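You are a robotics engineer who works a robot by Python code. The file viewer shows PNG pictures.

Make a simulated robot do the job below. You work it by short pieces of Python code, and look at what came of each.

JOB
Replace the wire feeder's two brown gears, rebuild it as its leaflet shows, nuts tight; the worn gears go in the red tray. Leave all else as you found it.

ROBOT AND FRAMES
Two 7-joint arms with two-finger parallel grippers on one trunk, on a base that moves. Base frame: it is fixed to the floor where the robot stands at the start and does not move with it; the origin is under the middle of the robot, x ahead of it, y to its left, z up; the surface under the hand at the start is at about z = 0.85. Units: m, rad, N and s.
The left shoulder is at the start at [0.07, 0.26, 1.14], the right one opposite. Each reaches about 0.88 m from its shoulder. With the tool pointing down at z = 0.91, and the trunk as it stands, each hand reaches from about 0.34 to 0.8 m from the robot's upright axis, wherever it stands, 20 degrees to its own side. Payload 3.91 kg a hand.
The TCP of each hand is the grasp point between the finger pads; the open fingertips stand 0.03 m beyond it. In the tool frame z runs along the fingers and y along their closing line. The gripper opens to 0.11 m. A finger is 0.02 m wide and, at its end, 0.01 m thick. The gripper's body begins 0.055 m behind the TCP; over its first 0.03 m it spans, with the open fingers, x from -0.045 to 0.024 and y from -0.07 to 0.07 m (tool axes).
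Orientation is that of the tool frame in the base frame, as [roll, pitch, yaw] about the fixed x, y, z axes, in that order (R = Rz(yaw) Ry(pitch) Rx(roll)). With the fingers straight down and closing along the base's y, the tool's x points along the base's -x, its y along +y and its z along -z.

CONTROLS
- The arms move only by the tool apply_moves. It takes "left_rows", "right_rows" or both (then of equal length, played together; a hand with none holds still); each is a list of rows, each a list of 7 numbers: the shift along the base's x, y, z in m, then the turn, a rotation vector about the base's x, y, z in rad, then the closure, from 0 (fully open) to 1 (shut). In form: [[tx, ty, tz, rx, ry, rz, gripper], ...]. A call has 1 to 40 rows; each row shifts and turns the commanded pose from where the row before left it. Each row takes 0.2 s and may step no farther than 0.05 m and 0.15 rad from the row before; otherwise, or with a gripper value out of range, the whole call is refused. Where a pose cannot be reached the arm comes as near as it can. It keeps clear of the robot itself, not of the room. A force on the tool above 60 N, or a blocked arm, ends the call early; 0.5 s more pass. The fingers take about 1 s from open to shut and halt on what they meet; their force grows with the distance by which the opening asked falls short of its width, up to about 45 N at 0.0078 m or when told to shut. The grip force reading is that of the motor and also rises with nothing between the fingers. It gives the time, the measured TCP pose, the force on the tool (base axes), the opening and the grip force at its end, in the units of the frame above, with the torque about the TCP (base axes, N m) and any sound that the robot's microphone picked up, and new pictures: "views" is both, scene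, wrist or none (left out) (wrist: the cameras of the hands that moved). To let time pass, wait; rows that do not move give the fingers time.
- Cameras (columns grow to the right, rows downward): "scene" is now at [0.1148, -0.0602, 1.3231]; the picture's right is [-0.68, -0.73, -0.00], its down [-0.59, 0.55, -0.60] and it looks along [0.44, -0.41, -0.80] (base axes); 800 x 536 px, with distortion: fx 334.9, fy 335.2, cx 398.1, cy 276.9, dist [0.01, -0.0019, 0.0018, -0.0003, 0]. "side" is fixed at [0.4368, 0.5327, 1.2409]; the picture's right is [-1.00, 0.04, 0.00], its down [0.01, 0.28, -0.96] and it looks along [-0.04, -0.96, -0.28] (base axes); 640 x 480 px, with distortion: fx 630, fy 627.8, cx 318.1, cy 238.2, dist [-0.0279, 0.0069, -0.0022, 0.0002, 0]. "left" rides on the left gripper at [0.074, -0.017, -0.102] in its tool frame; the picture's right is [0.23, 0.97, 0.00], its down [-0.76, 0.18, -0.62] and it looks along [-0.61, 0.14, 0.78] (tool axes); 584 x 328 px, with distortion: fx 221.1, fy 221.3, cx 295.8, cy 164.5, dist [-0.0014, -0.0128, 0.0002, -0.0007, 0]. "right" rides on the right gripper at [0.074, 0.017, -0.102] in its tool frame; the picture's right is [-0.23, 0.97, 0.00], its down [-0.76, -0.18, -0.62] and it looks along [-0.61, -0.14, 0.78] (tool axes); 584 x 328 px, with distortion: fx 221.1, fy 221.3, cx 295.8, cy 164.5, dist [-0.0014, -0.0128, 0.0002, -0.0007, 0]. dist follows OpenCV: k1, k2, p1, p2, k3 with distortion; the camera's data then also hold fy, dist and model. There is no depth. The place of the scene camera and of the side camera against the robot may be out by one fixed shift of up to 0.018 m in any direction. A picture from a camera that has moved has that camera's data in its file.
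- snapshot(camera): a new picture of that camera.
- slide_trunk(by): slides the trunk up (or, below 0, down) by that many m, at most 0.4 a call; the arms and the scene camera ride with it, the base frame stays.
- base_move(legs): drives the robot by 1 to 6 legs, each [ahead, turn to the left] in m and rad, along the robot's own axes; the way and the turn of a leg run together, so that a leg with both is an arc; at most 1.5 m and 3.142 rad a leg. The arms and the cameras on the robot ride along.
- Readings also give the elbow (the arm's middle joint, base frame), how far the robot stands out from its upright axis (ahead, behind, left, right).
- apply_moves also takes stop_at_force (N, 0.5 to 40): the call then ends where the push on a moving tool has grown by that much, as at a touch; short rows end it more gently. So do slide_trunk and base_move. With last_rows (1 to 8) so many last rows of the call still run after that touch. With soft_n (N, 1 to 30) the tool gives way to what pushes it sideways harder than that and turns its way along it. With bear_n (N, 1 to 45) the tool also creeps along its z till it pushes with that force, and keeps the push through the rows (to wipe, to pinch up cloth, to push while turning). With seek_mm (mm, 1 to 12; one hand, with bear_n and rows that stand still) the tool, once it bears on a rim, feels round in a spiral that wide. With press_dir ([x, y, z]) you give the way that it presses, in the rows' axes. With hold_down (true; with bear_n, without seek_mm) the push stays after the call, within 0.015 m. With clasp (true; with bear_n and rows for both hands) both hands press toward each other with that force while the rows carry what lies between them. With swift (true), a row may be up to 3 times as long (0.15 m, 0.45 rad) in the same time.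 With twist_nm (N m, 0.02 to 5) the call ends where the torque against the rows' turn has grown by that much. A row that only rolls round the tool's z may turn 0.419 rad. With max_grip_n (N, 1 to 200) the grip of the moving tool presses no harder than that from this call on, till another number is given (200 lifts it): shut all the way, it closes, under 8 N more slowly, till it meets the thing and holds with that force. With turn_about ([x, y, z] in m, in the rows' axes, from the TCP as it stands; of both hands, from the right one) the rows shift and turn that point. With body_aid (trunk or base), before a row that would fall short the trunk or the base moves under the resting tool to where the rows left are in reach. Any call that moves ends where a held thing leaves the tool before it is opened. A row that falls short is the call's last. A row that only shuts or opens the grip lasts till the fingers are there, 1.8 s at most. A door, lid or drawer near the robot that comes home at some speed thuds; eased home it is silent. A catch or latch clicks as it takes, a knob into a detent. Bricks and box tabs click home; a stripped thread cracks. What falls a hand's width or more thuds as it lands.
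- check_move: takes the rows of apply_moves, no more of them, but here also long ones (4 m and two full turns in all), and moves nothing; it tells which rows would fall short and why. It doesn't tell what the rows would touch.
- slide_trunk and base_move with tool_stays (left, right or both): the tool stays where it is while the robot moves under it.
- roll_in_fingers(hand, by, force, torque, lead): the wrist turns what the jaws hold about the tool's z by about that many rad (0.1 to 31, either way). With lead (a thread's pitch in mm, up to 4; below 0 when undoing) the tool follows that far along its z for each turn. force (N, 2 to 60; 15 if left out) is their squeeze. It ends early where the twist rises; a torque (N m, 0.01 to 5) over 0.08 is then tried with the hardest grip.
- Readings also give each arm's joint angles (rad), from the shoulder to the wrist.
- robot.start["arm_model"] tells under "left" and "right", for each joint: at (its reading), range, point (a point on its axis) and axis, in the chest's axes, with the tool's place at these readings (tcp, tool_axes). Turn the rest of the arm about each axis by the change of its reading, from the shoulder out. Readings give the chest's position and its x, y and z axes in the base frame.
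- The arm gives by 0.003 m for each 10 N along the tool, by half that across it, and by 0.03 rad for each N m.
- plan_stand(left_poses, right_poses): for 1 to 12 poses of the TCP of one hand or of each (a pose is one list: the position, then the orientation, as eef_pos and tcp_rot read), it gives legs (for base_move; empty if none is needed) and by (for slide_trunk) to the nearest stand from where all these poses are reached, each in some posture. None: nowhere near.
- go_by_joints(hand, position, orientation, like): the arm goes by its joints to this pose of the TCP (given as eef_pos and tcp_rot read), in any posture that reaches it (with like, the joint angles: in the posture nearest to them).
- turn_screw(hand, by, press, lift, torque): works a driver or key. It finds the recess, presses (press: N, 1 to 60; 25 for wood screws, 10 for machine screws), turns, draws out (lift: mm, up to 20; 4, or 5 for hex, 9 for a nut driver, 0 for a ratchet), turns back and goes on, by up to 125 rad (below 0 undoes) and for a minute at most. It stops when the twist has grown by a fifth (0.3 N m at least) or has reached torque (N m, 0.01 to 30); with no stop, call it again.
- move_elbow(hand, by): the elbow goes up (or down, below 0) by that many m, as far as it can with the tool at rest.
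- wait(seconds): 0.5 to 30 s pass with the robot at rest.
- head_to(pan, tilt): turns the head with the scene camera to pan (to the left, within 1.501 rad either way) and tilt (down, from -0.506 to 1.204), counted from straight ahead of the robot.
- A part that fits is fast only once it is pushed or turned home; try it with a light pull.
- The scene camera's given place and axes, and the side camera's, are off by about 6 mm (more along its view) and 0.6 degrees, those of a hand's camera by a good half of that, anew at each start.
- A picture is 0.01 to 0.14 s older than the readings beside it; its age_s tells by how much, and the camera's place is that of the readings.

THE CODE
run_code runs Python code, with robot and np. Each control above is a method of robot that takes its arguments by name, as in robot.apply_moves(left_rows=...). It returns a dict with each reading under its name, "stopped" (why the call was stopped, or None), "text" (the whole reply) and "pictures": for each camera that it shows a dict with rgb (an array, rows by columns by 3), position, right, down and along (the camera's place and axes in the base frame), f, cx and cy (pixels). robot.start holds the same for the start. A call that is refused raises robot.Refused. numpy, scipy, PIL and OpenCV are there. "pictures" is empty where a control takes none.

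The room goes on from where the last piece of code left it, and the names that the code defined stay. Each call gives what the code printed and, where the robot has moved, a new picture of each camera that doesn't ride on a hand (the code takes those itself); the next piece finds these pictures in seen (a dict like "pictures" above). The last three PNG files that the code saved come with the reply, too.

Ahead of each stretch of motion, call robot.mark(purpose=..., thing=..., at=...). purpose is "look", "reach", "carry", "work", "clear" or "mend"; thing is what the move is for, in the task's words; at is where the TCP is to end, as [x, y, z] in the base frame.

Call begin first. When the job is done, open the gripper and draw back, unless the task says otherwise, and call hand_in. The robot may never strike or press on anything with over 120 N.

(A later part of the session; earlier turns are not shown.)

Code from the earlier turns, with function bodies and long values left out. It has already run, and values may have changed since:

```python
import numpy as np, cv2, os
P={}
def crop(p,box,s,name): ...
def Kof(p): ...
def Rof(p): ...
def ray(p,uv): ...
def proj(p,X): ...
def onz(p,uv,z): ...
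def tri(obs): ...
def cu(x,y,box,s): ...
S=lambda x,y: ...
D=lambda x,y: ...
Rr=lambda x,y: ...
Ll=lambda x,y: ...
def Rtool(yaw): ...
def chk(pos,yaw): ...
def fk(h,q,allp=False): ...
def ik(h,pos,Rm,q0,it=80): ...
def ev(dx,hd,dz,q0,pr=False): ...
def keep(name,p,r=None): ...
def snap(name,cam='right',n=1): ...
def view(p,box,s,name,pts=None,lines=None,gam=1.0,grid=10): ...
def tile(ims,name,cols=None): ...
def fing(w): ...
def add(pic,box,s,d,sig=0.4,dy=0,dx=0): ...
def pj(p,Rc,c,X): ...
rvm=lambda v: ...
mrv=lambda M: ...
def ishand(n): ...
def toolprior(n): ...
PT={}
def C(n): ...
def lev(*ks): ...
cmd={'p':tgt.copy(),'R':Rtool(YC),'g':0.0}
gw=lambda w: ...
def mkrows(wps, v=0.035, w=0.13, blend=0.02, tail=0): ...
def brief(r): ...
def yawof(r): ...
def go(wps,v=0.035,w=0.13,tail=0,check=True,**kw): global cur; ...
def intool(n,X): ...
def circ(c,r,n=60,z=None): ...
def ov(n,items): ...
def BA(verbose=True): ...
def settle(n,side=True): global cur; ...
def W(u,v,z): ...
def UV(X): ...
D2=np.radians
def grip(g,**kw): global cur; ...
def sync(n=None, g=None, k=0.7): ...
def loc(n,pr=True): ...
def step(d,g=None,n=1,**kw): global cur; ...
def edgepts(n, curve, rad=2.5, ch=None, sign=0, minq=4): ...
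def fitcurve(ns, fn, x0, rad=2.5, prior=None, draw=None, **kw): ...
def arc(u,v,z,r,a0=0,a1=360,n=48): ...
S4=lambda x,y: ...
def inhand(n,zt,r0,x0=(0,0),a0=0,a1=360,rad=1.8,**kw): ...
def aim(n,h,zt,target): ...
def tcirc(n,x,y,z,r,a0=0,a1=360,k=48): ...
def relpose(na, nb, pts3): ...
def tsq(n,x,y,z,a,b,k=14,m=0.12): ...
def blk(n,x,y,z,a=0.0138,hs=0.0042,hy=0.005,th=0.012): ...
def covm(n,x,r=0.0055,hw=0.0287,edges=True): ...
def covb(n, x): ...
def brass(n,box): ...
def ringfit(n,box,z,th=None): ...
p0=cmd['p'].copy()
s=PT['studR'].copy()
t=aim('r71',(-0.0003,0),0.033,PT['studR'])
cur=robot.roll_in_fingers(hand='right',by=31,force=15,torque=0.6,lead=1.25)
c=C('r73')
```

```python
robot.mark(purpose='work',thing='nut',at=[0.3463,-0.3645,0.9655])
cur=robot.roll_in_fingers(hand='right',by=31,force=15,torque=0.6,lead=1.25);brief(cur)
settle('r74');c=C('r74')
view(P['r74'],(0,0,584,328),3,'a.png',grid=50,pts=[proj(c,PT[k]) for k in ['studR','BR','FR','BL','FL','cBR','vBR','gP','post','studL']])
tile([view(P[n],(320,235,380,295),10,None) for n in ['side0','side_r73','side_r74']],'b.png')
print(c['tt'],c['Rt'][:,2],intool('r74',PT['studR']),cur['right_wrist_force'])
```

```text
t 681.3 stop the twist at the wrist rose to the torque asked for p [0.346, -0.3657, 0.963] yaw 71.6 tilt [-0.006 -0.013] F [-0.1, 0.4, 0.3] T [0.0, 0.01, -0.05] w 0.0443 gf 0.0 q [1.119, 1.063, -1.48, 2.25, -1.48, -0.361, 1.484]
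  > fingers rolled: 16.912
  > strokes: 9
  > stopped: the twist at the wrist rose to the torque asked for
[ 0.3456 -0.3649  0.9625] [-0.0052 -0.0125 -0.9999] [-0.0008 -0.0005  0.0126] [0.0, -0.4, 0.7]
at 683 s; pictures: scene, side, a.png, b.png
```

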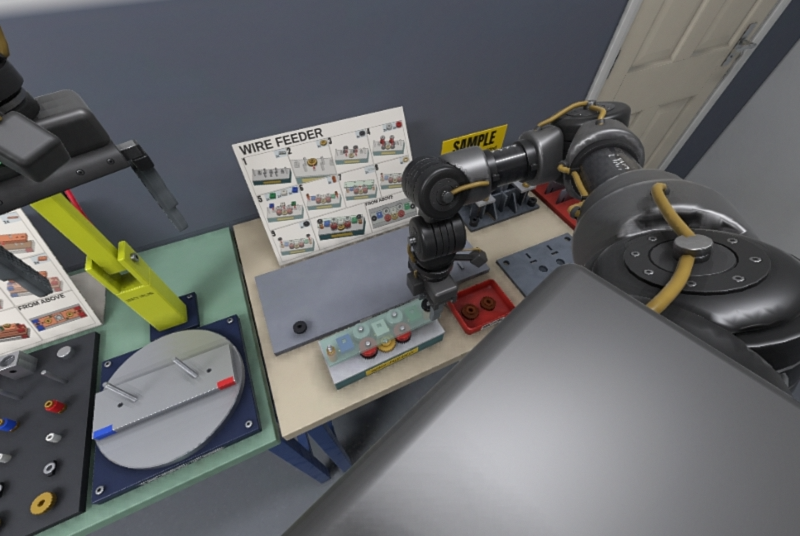

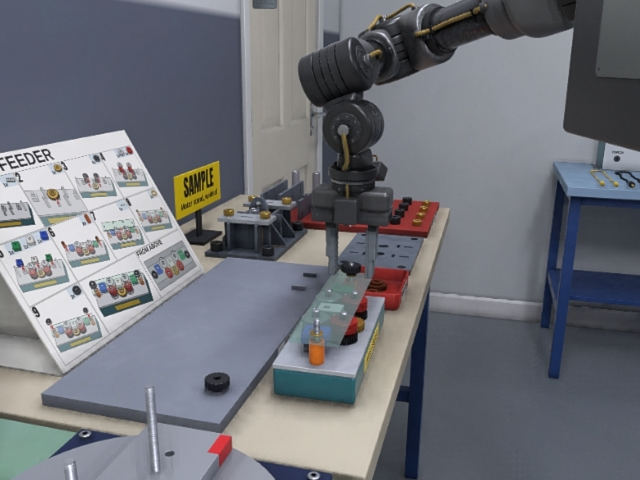

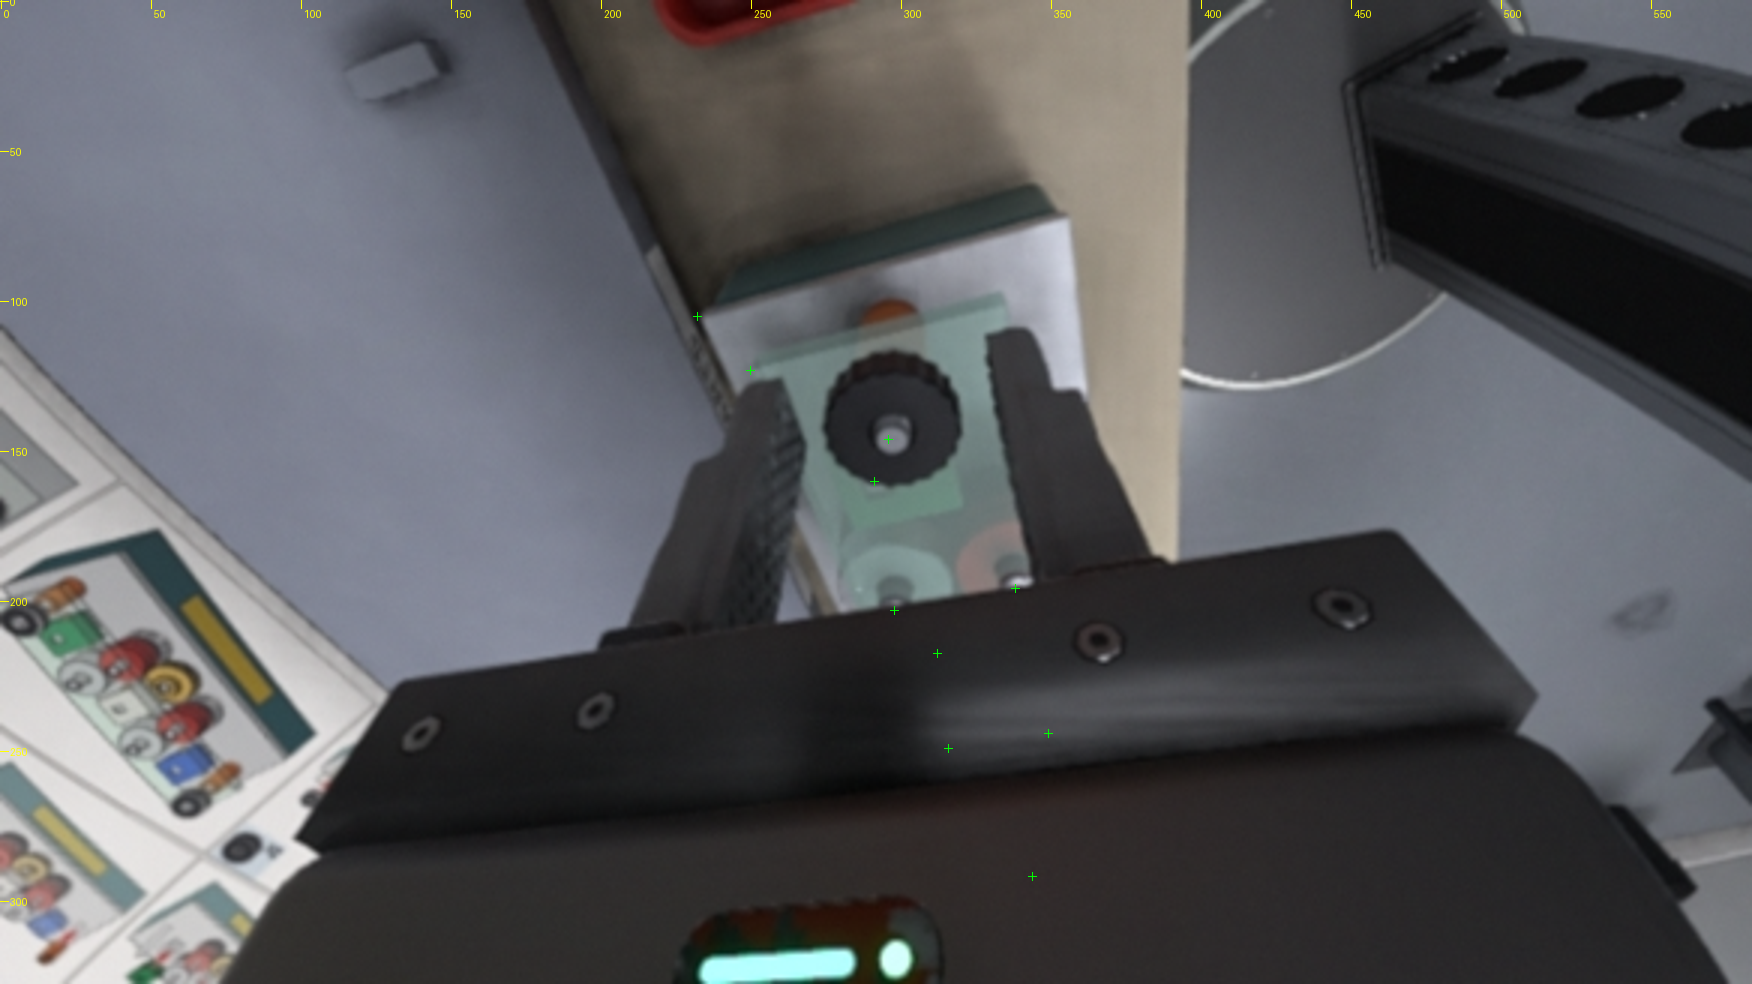

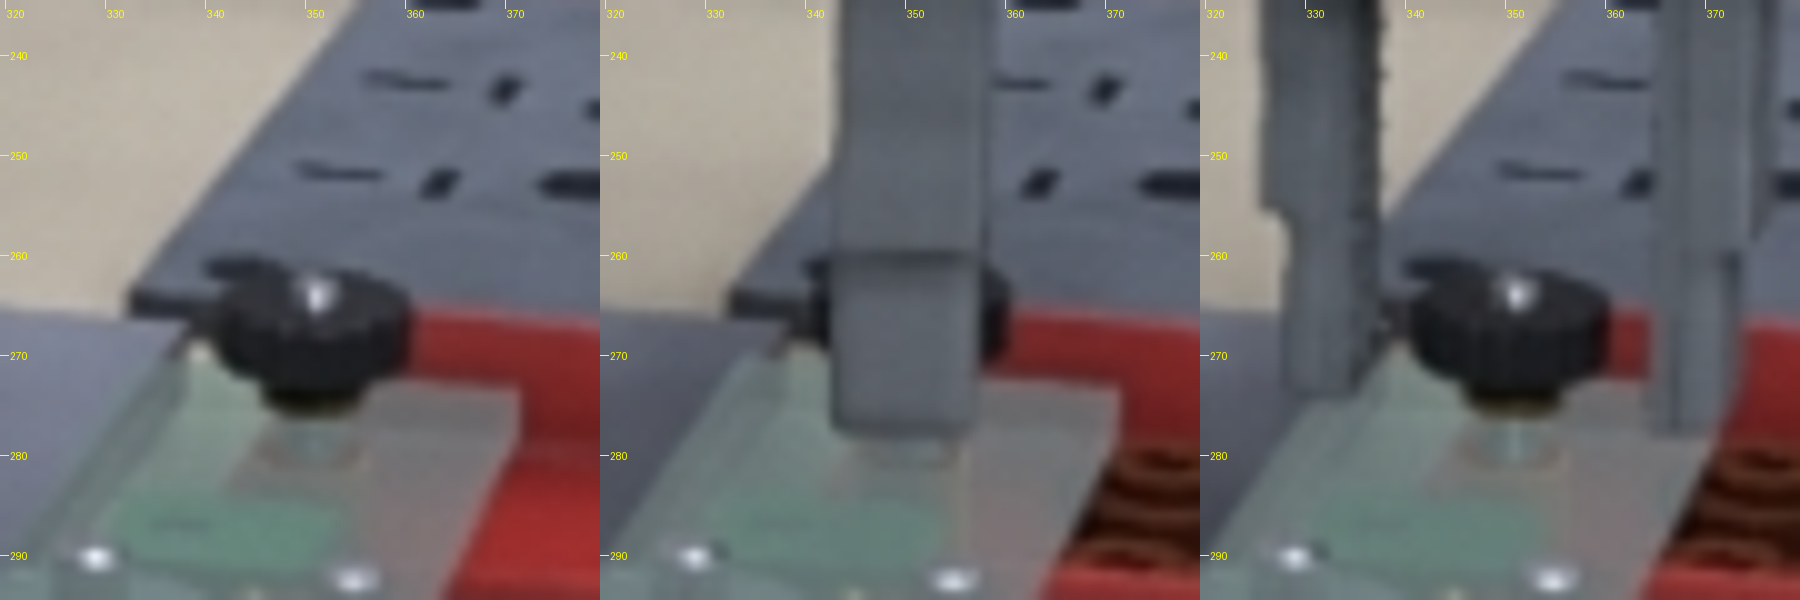

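```python
def prof(n,x0,x1,y0,y1): return P[n]['rgb'][y0:y1,x0:x1].astype(float).mean((1,2)).round(0)
for n in ['side0','side3c','side_r74']: print(n,prof(n,356,359,258,278),prof(n,343,346,266,278))
sync('r74',g=gw(0.044));p0=cmd['p'].copy()
n=np.array([0.5228,-0.1463,0.915]);print('nutL from r73',onz(C('r73'),(527.5,173.7),0.880))
robot.mark(purpose='clear',thing='nut',at=[float(p0[0]),float(p0[1]),0.995])
robot.mark(purpose='reach',thing='nut',at=[float(n[0]),float(n[1]),0.899])
go([([p0[0],p0[1],0.99],None,None),([p0[0]+0.03,p0[1]+0.03,1.002],D2(88),None),([n[0]-0.025,n[1]-0.03,0.975],D2(152),None),([n[0],n[1],0.945],D2(164),gw(0.043)),(n,None,None)],v=0.03)
settle('r75');c=C('r75')
view(P['r75'],(255,85,335,165),10,'a.png',gam=0.6,pts=[proj(c,[n[0],n[1],0.880])])
print(c['tt'],c['Rt'][:,2],cmd['p'])
```

```text
side0 [110. 110. 109. 109.  94.  60.  55.  57.  56.  45.  33.  29.  29.  29.  36.  72.  96. 102. 106. 109.] [ 44.  38.  31.  31.  28.  29.  63. 127. 136. 135. 141. 140.]
side3c [100.  99.  98.  97.  85.  51.  43.  45.  45.  39.  28.  27.  28.  27.  36.  71.  95. 101. 105. 108.] [ 37.  28.  29.  28.  26.  26.  57. 117. 126. 126. 132. 130.]
side_r74 [100.  99.  98.  97.  87.  53.  45.  45.  44.  36.  26.  26.  27.  26.  33.  69.  97.  98. 103. 107.] [ 35.  29.  25.  26.  24.  25.  55. 111. 124. 124. 130. 129.]
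nutL from r73 [ 0.5217 -0.1475  0.88  ]
t 686.5 stop None p [0.5236, -0.1454, 0.9134] yaw 163.8 tilt [ 0.001 -0.002] F [0.1, 0.7, 1.0] T [-0.02, -0.01, 0.04] w 0.0431 gf 0.0 q [1.463, 0.265, -2.035, 1.494, -1.073, -0.07, -0.052]
  > right joints allow a turn about the tool's z of: [3.142, -3.142]
[ 0.524  -0.146   0.9137] [ 0.0017 -0.0001 -1.    ] [ 0.5228 -0.1463  0.915 ]
at 687 s; pictures: scene, side, a.png
```

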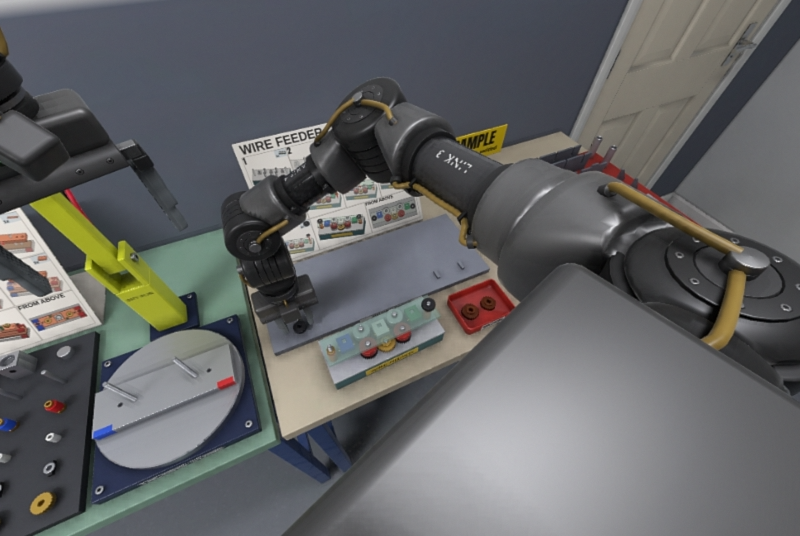

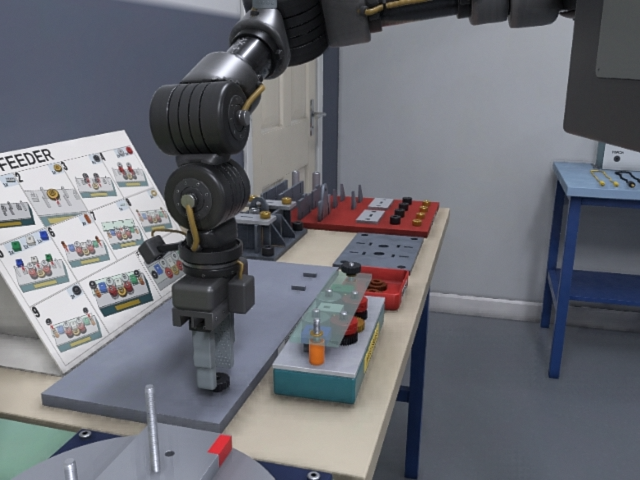

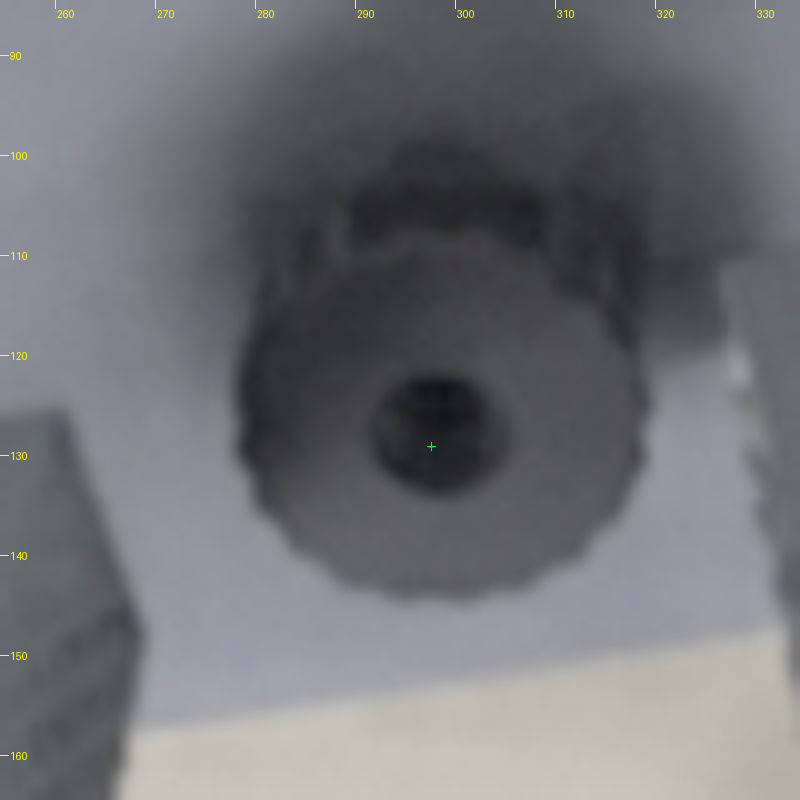

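```python
c=C('r75')
x=fitcurve(['r75'],lambda x,_:[np.array([[x[0],x[1],0.880]])+x[2]*(np.outer(np.cos(np.radians(np.linspace(80,280,48))),c['Rt'][:,0])+np.outer(np.sin(np.radians(np.linspace(80,280,48))),c['Rt'][:,1]))],[*onz(c,(298.6,127.8),0.880)[:2],0.0145],rad=2)
t=aim('r75',(0,0),0.034,[x[0],x[1],0.88])
robot.mark(purpose='reach',thing='nut',at=[float(t[0]),float(t[1]),0.8995])
go([([t[0],t[1],0.909],None,None),([t[0],t[1],0.8995],None,None)],v=0.005,stop_at_force=4)
grip(1.0,max_grip_n=20)
settle('r76')
c=C('r76');zt=c['tt'][2]-0.880
hn=inhand('r76',zt,0.0145,a0=110,a1=250);print(c['tt'],zt)
assert 0.027<cur['right_grip_width']<0.030 and np.linalg.norm(hn[:2])<0.002
cmd['p']=c['tt'].copy();p0=cmd['p'].copy();s=PT['studL']-cmd['R'].as_matrix()@[hn[0],hn[1],0]
robot.mark(purpose='carry',thing='nut',at=[float(s[0]),float(s[1]),0.972])
go([([p0[0],p0[1],0.935],None,None),([p0[0]-0.035,p0[1]-0.003,0.99],None,None),([s[0]+0.025,s[1]+0.002,1.005],None,None),([s[0],s[1],1.001],None,None),([s[0],s[1],0.9875],None,None)],v=0.025)
settle('r77');c=C('r77')
view(P['r77'],(240,0,584,170),5,'a.png',grid=50,pts=[proj(c,PT[k]) for k in ['studL','BR','FR','BL','FL','cBL','vBL','gP','post']])
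tile([view(P[n],(255,100,335,170),8,None,gam=0.6) for n in ['r70','r76','r77']],'b.png')
print(c['tt'],c['Rt'][:,2],intool('r77',PT['studL']))
```

```text
fit [ 0.5238 -0.1477  0.0146] n 48 mad px 0.12
correction mm [-0.3129 -1.6769  0.    ]
t 688.4 stop None p [0.5242, -0.1465, 0.901] yaw 163.8 tilt [0.002 0.   ] F [0.3, -0.9, -1.4] T [-0.03, -0.02, 0.0] w 0.0431 gf 0.1 q [1.438, 0.26, -2.042, 1.464, -1.056, -0.079, -0.072]
  > right joints allow a turn about the tool's z of: [3.142, -3.142]
t 689.9 stop None p [0.5242, -0.1463, 0.9009] yaw 163.8 tilt [ 0.003 -0.003] F [0.1, 1.2, 0.2] T [-0.03, -0.03, 0.0] w 0.0282 gf 17.2 q [1.438, 0.258, -2.044, 1.464, -1.056, -0.08, -0.07]
  > right joints allow a turn about the tool's z of: [3.142, -3.142]
fit [-0.0003  0.0002  0.0144] n 48 mad px 0.19
[ 0.5239 -0.1463  0.9004] 0.020438206432157546
t 692.8 stop None p [0.4038, -0.1588, 0.9874] yaw 163.8 tilt [ 0.003 -0.003] F [-0.4, -0.8, -0.5] T [-0.01, -0.03, 0.01] w 0.0282 gf 17.6 q [1.587, 0.384, -1.953, 2.128, -1.243, -0.185, 0.424]
  > right joints allow a turn about the tool's z of: [2.618, -3.491]
[ 0.4053 -0.1581  0.9877] [ 0.0035 -0.0016 -1.    ] [-0.0002 -0.0012  0.0377]
at 693 s; pictures: scene, side, a.png, b.png
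```

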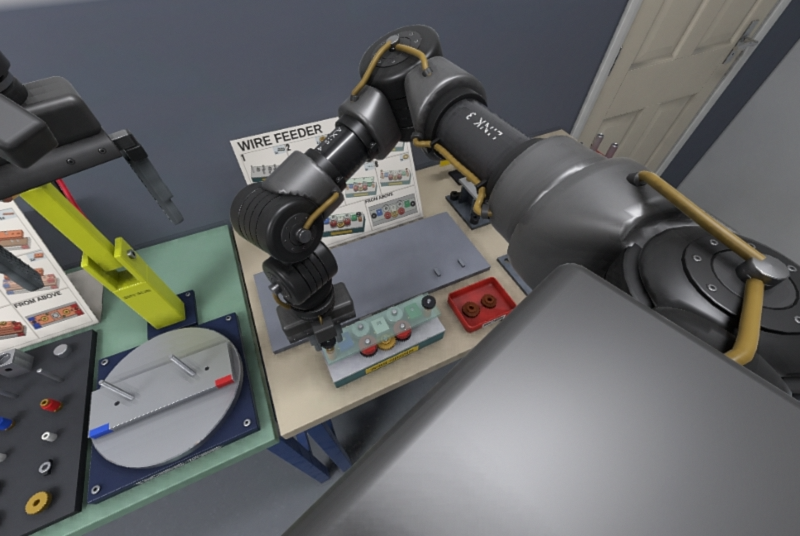

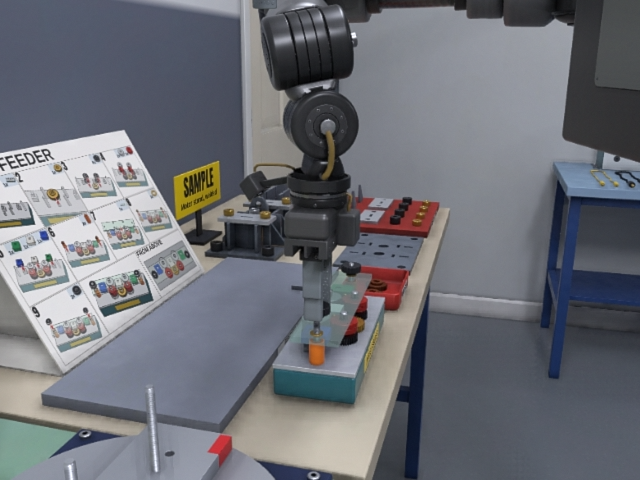

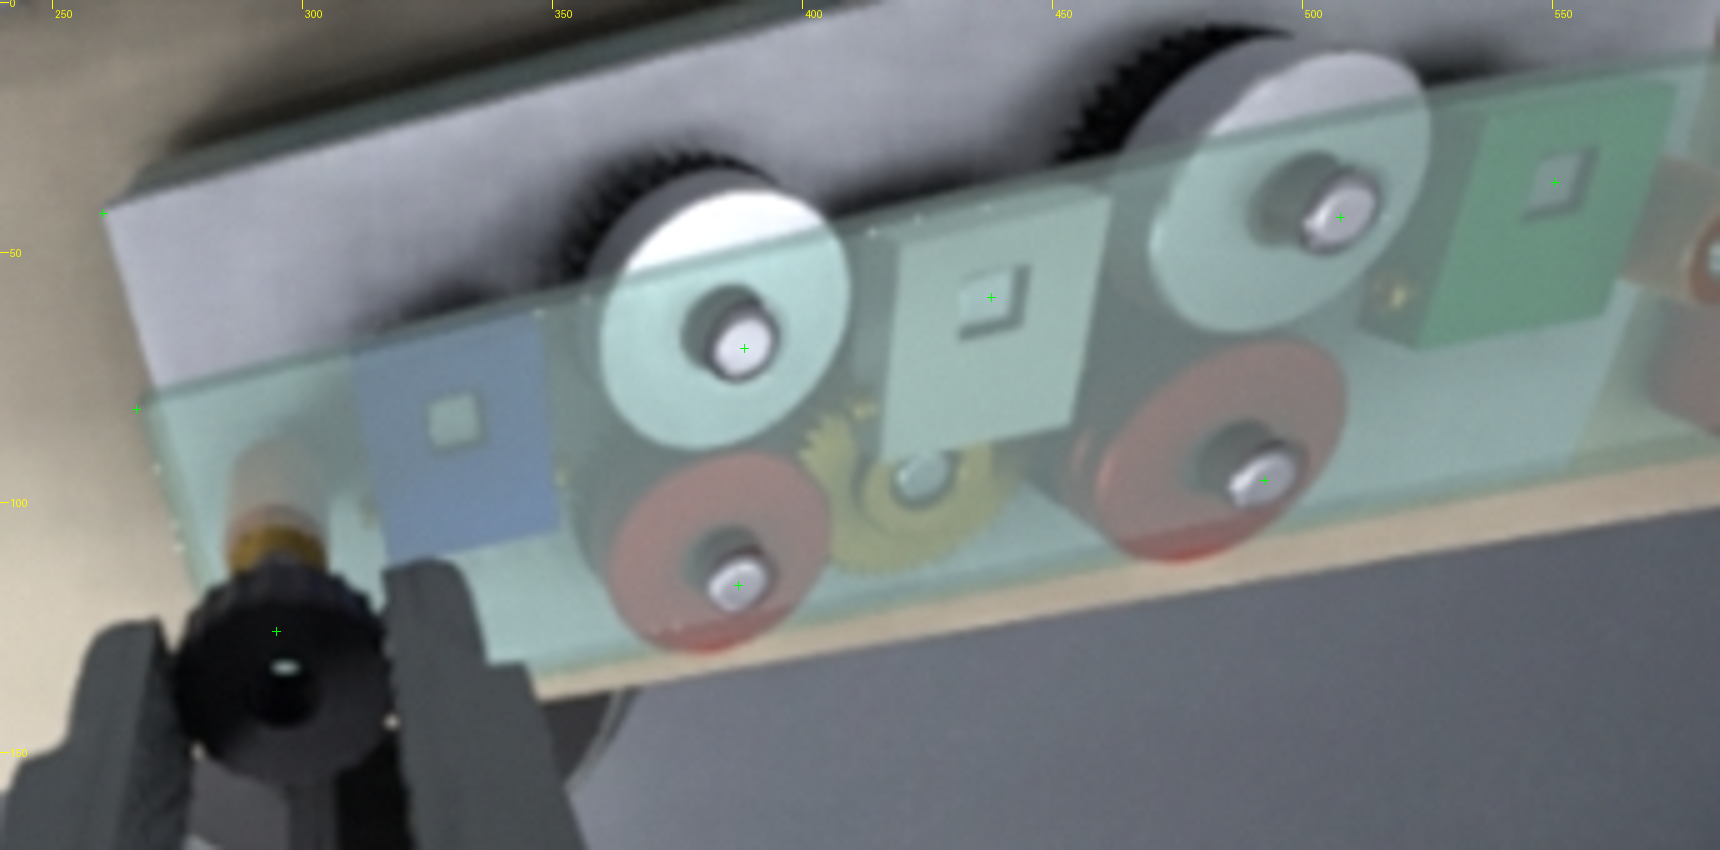

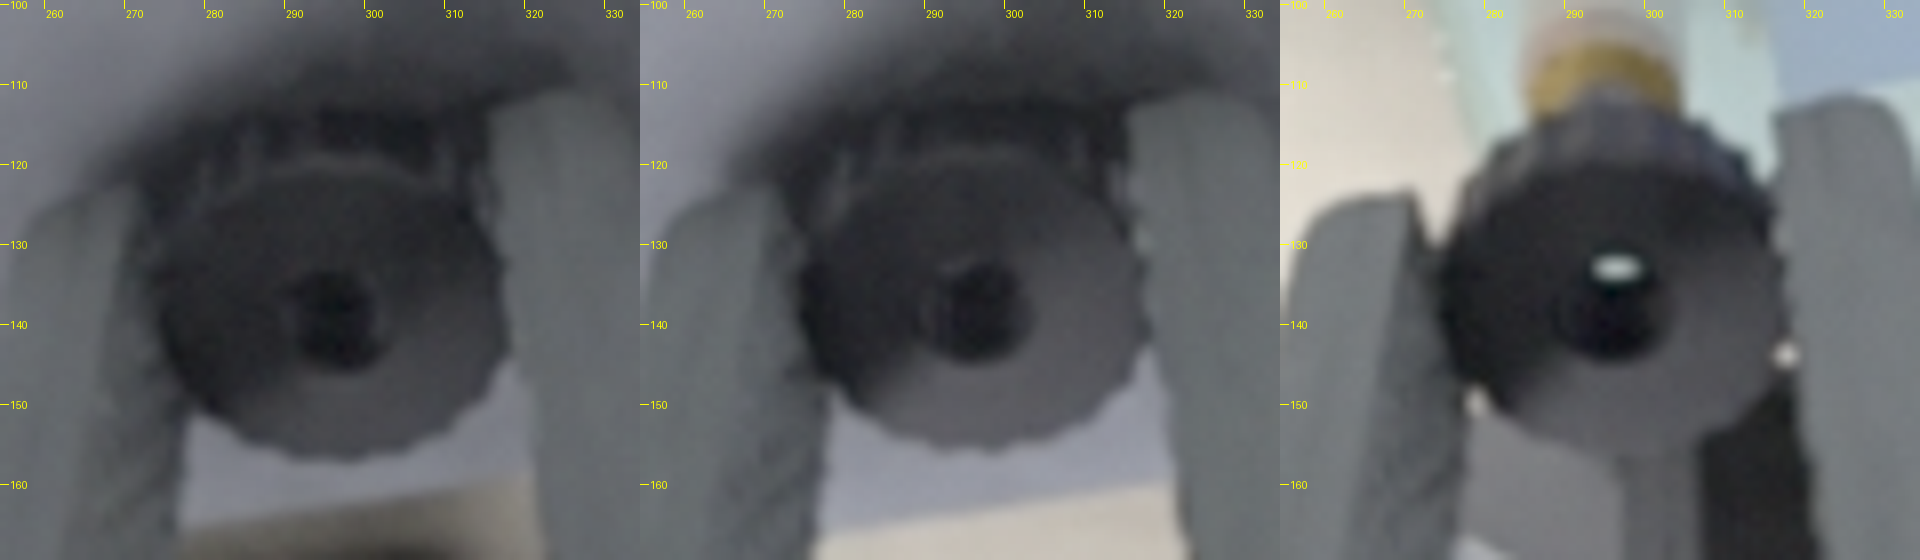

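```python
add('r77',(240,0),5,{'BL':(744,346),'FL':(738,584),'BR':(1341,212),'FR':(1263,479),'cBL':(102,210),'vBL':(136,407),'gP':(1557,181),'post':(990,297)},sig=0.5)
loc('r77')
print('stud in tool',intool('r77',PT['studL'])*1e3)
t=aim('r77',hn[:2],0.034,PT['studL']);t=cmd['p']+0.8*(t-cmd['p'])
robot.mark(purpose='carry',thing='nut',at=[float(t[0]),float(t[1]),0.972])
go([([t[0],t[1],0.9862],None,None),([t[0],t[1],0.9695],None,None)],v=0.0025,stop_at_force=4)
settle('r78');c=C('r78')
view(P['r78'],(240,0,584,170),5,'a.png',grid=50,pts=[proj(c,PT[k]) for k in ['studL','BR','FR','BL','FL','cBL','vBL','gP','post']])
view(P['r78'],(255,100,335,170),10,'b.png',gam=0.5)
print(c['tt'],c['Rt'][:,2],intool('r78',PT['studL']),cur['right_wrist_force'])
```

```text
r77 d [-0.3 -0.   0.   0.1  0.1  0. ] res {'BL': [-0.1, -0.0], 'FL': [0.0, -0.1], 'BR': [-0.0, 0.6], 'FR': [0.3, -0.1], 'cBL': [0.1, 0.2], 'vBL': [-0.2, 0.1], 'gP': [-0.3, -0.1], 'post': [0.2, -0.3]} tt [ 0.4049 -0.1581  0.9877] cmd [ 0.4059 -0.1568  0.9875]
stud in tool [ 0.133  -1.3207 37.7168]
correction mm [0.8401 1.3066 0.    ]
t 695.6 stop stopped in row 9 (right hand): the force on the tool changed by as much as was asked; the commanded pose now lies on the row's line, as far along as the tool got p [0.4063, -0.1573, 0.9721] yaw 163.8 tilt [ 0.003 -0.003] F [-0.8, -0.5, 0.7] T [0.04, 0.02, 0.02] w 0.0282 gf 17.6 q [1.553, 0.379, -1.963, 2.098, -1.232, -0.213, 0.398]
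  > right joints allow a turn about the tool's z of: [2.618, -3.316]
  > stopped in row 9 (right hand): the force on the tool changed by as much as was asked; the commanded pose now lies on the row's line, as far along as the tool got
[ 0.4063 -0.1566  0.9721] [ 0.0029 -0.0003 -1.    ] [-0.0007  0.0005  0.0221] [-0.7, 0.4, -0.1]
at 696 s; pictures: scene, side, a.png, b.png
```

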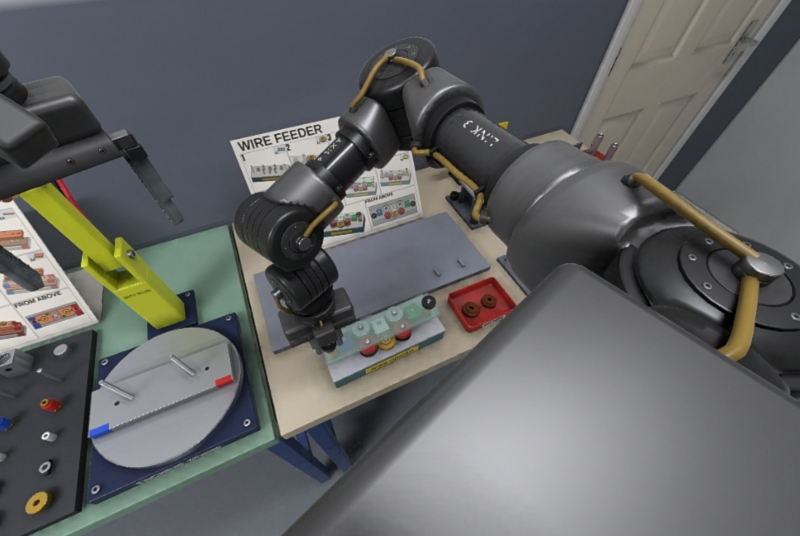

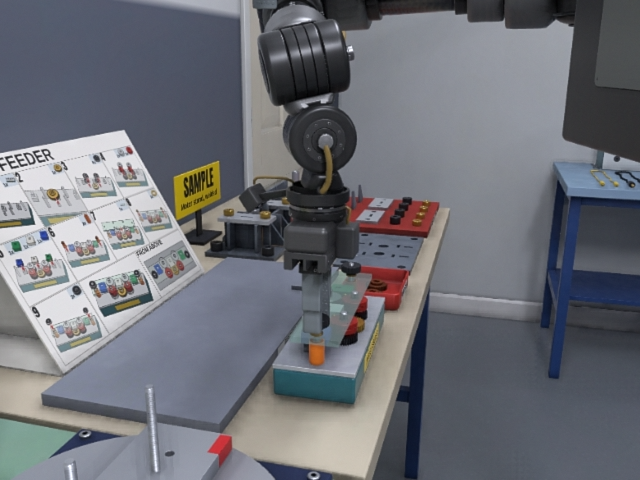

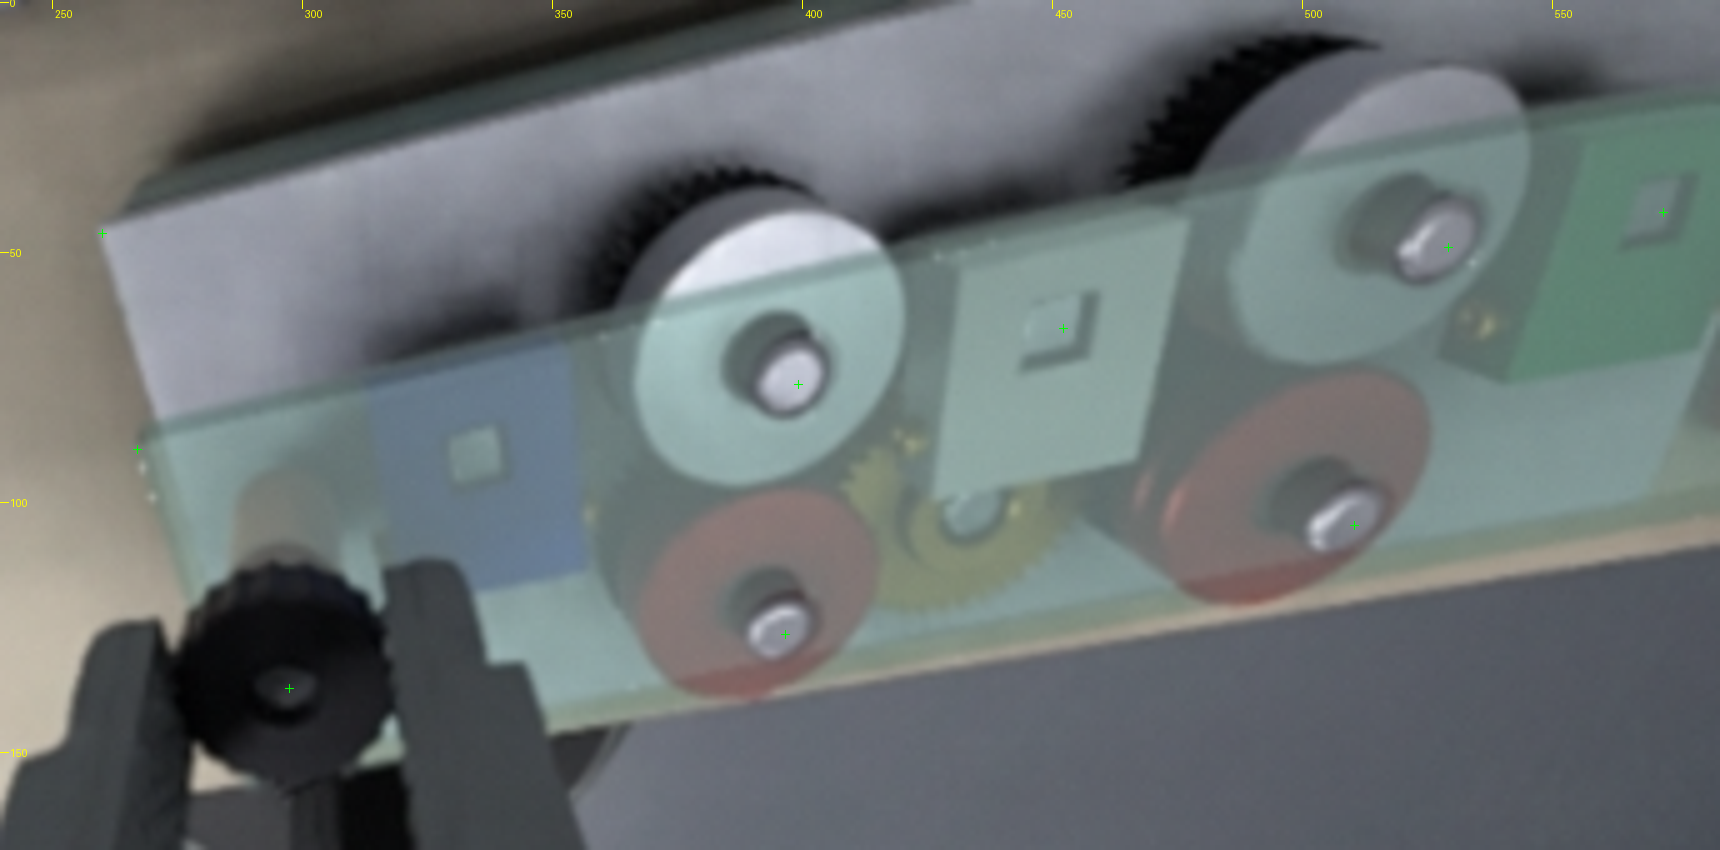

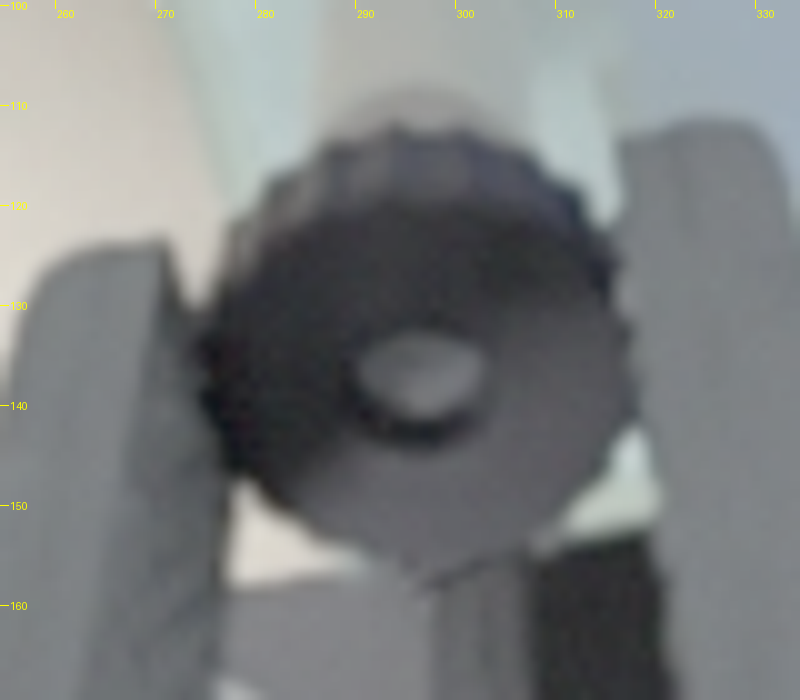

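```python
robot.mark(purpose='work',thing='nut',at=[0.4055,-0.1569,0.967])
cur=robot.roll_in_fingers(hand='right',by=31,force=15,torque=0.6,lead=1.25);brief(cur)
settle('r79');c=C('r79')
view(P['r79'],(0,0,584,328),3,'a.png',grid=50,pts=[proj(c,PT[k]) for k in ['studL','BR','FR','BL','FL','cBL','vBL','cFL','vFL']])
tile([view(P[n],(285,300,355,370),8,None) for n in ['side0','side_r78','side_r79']],'b.png')
print(c['tt'],c['Rt'][:,2],intool('r79',PT['studL']),cur['right_wrist_force'])
```

```text
t 756.2 stop None p [0.4053, -0.1573, 0.9668] yaw 33.3 tilt [0.003 0.   ] F [0.5, -0.4, 0.4] T [0.01, 0.02, 0.02] w 0.0446 gf 0.0 q [1.372, 0.422, -1.714, 2.075, -1.461, -0.271, 2.641]
  > fingers rolled: 17.977
  > strokes: 7
[ 0.4057 -0.157   0.9676] [ 0.0031  0.0009 -1.    ] [0.0001 0.0001 0.0177] [0.2, -0.2, 0.8]
at 757 s; pictures: scene, side, a.png, b.png
```

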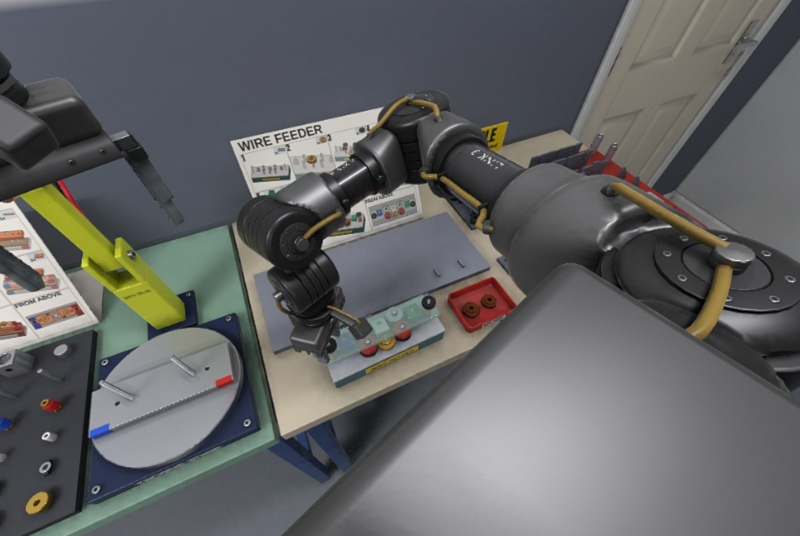

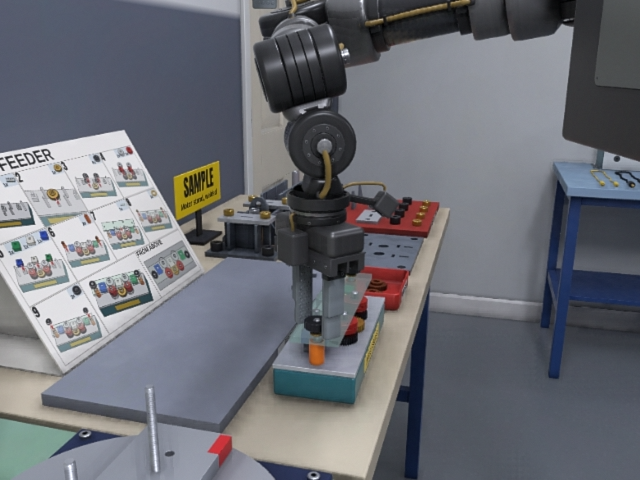

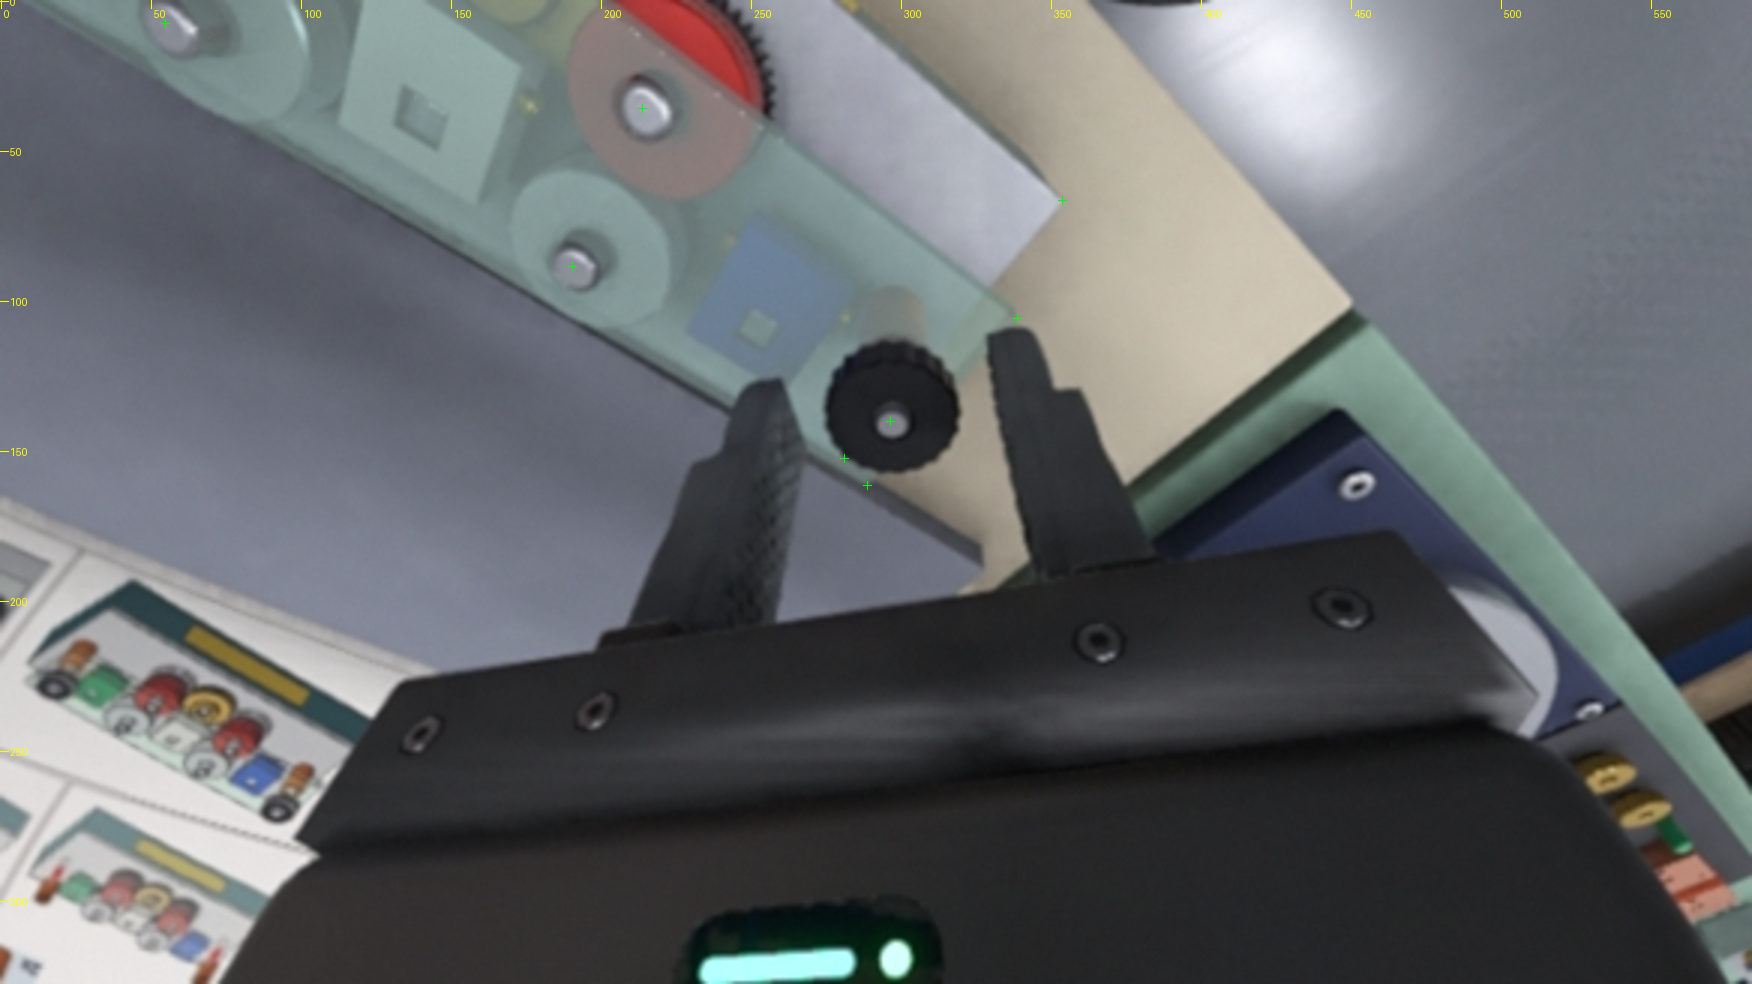

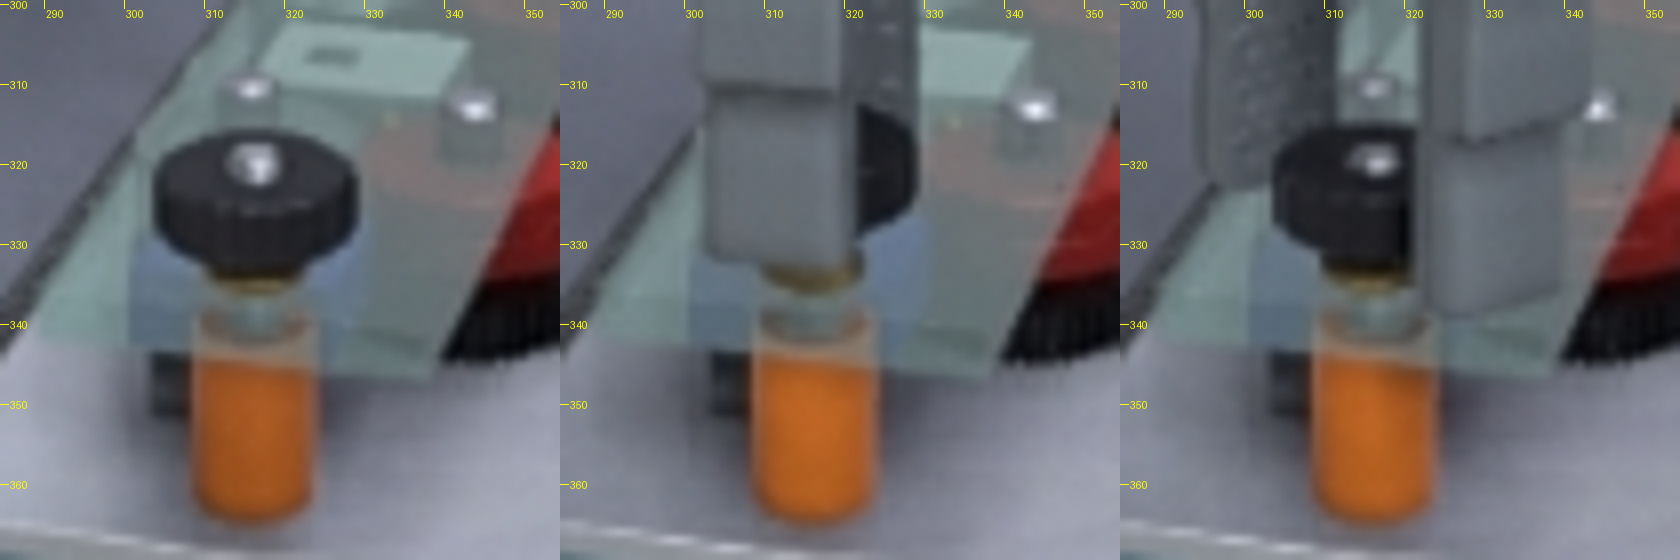

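```python
robot.mark(purpose='work',thing='nut',at=[0.4055,-0.1569,0.9655])
cur=robot.roll_in_fingers(hand='right',by=20,force=15,torque=0.6,lead=1.25);brief(cur)
settle('r80');c=C('r80')
view(P['r80'],(0,0,584,328),3,'a.png',grid=50,pts=[proj(c,PT[k]) for k in ['studL','BR','FR','BL','FL','cBL','vBL','cFL','vFL']])
tile([view(P[n],(285,300,355,370),8,None) for n in ['side0','side_r79','side_r80']],'b.png')
print(c['tt'],c['Rt'][:,2],intool('r80',PT['studL']),cur['right_wrist_force'])
```

```text
t 823.5 stop the twist at the wrist rose to the torque asked for p [0.4061, -0.1562, 0.9635] yaw 101.3 tilt [ 0.004 -0.004] F [0.3, 0.0, 0.8] T [0.0, -0.03, -0.04] w 0.044 gf 0.0 q [1.354, 0.421, -1.7, 2.063, -1.477, -0.279, 1.445]
  > fingers rolled: 11.222
  > strokes: 8
  > stopped: the twist at the wrist rose to the torque asked for
[ 0.4064 -0.1562  0.9641] [ 0.0028 -0.0046 -1.    ] [0.0004 0.001  0.0141] [0.3, 0.2, 0.1]
at 824 s; pictures: scene, side, a.png, b.png
```

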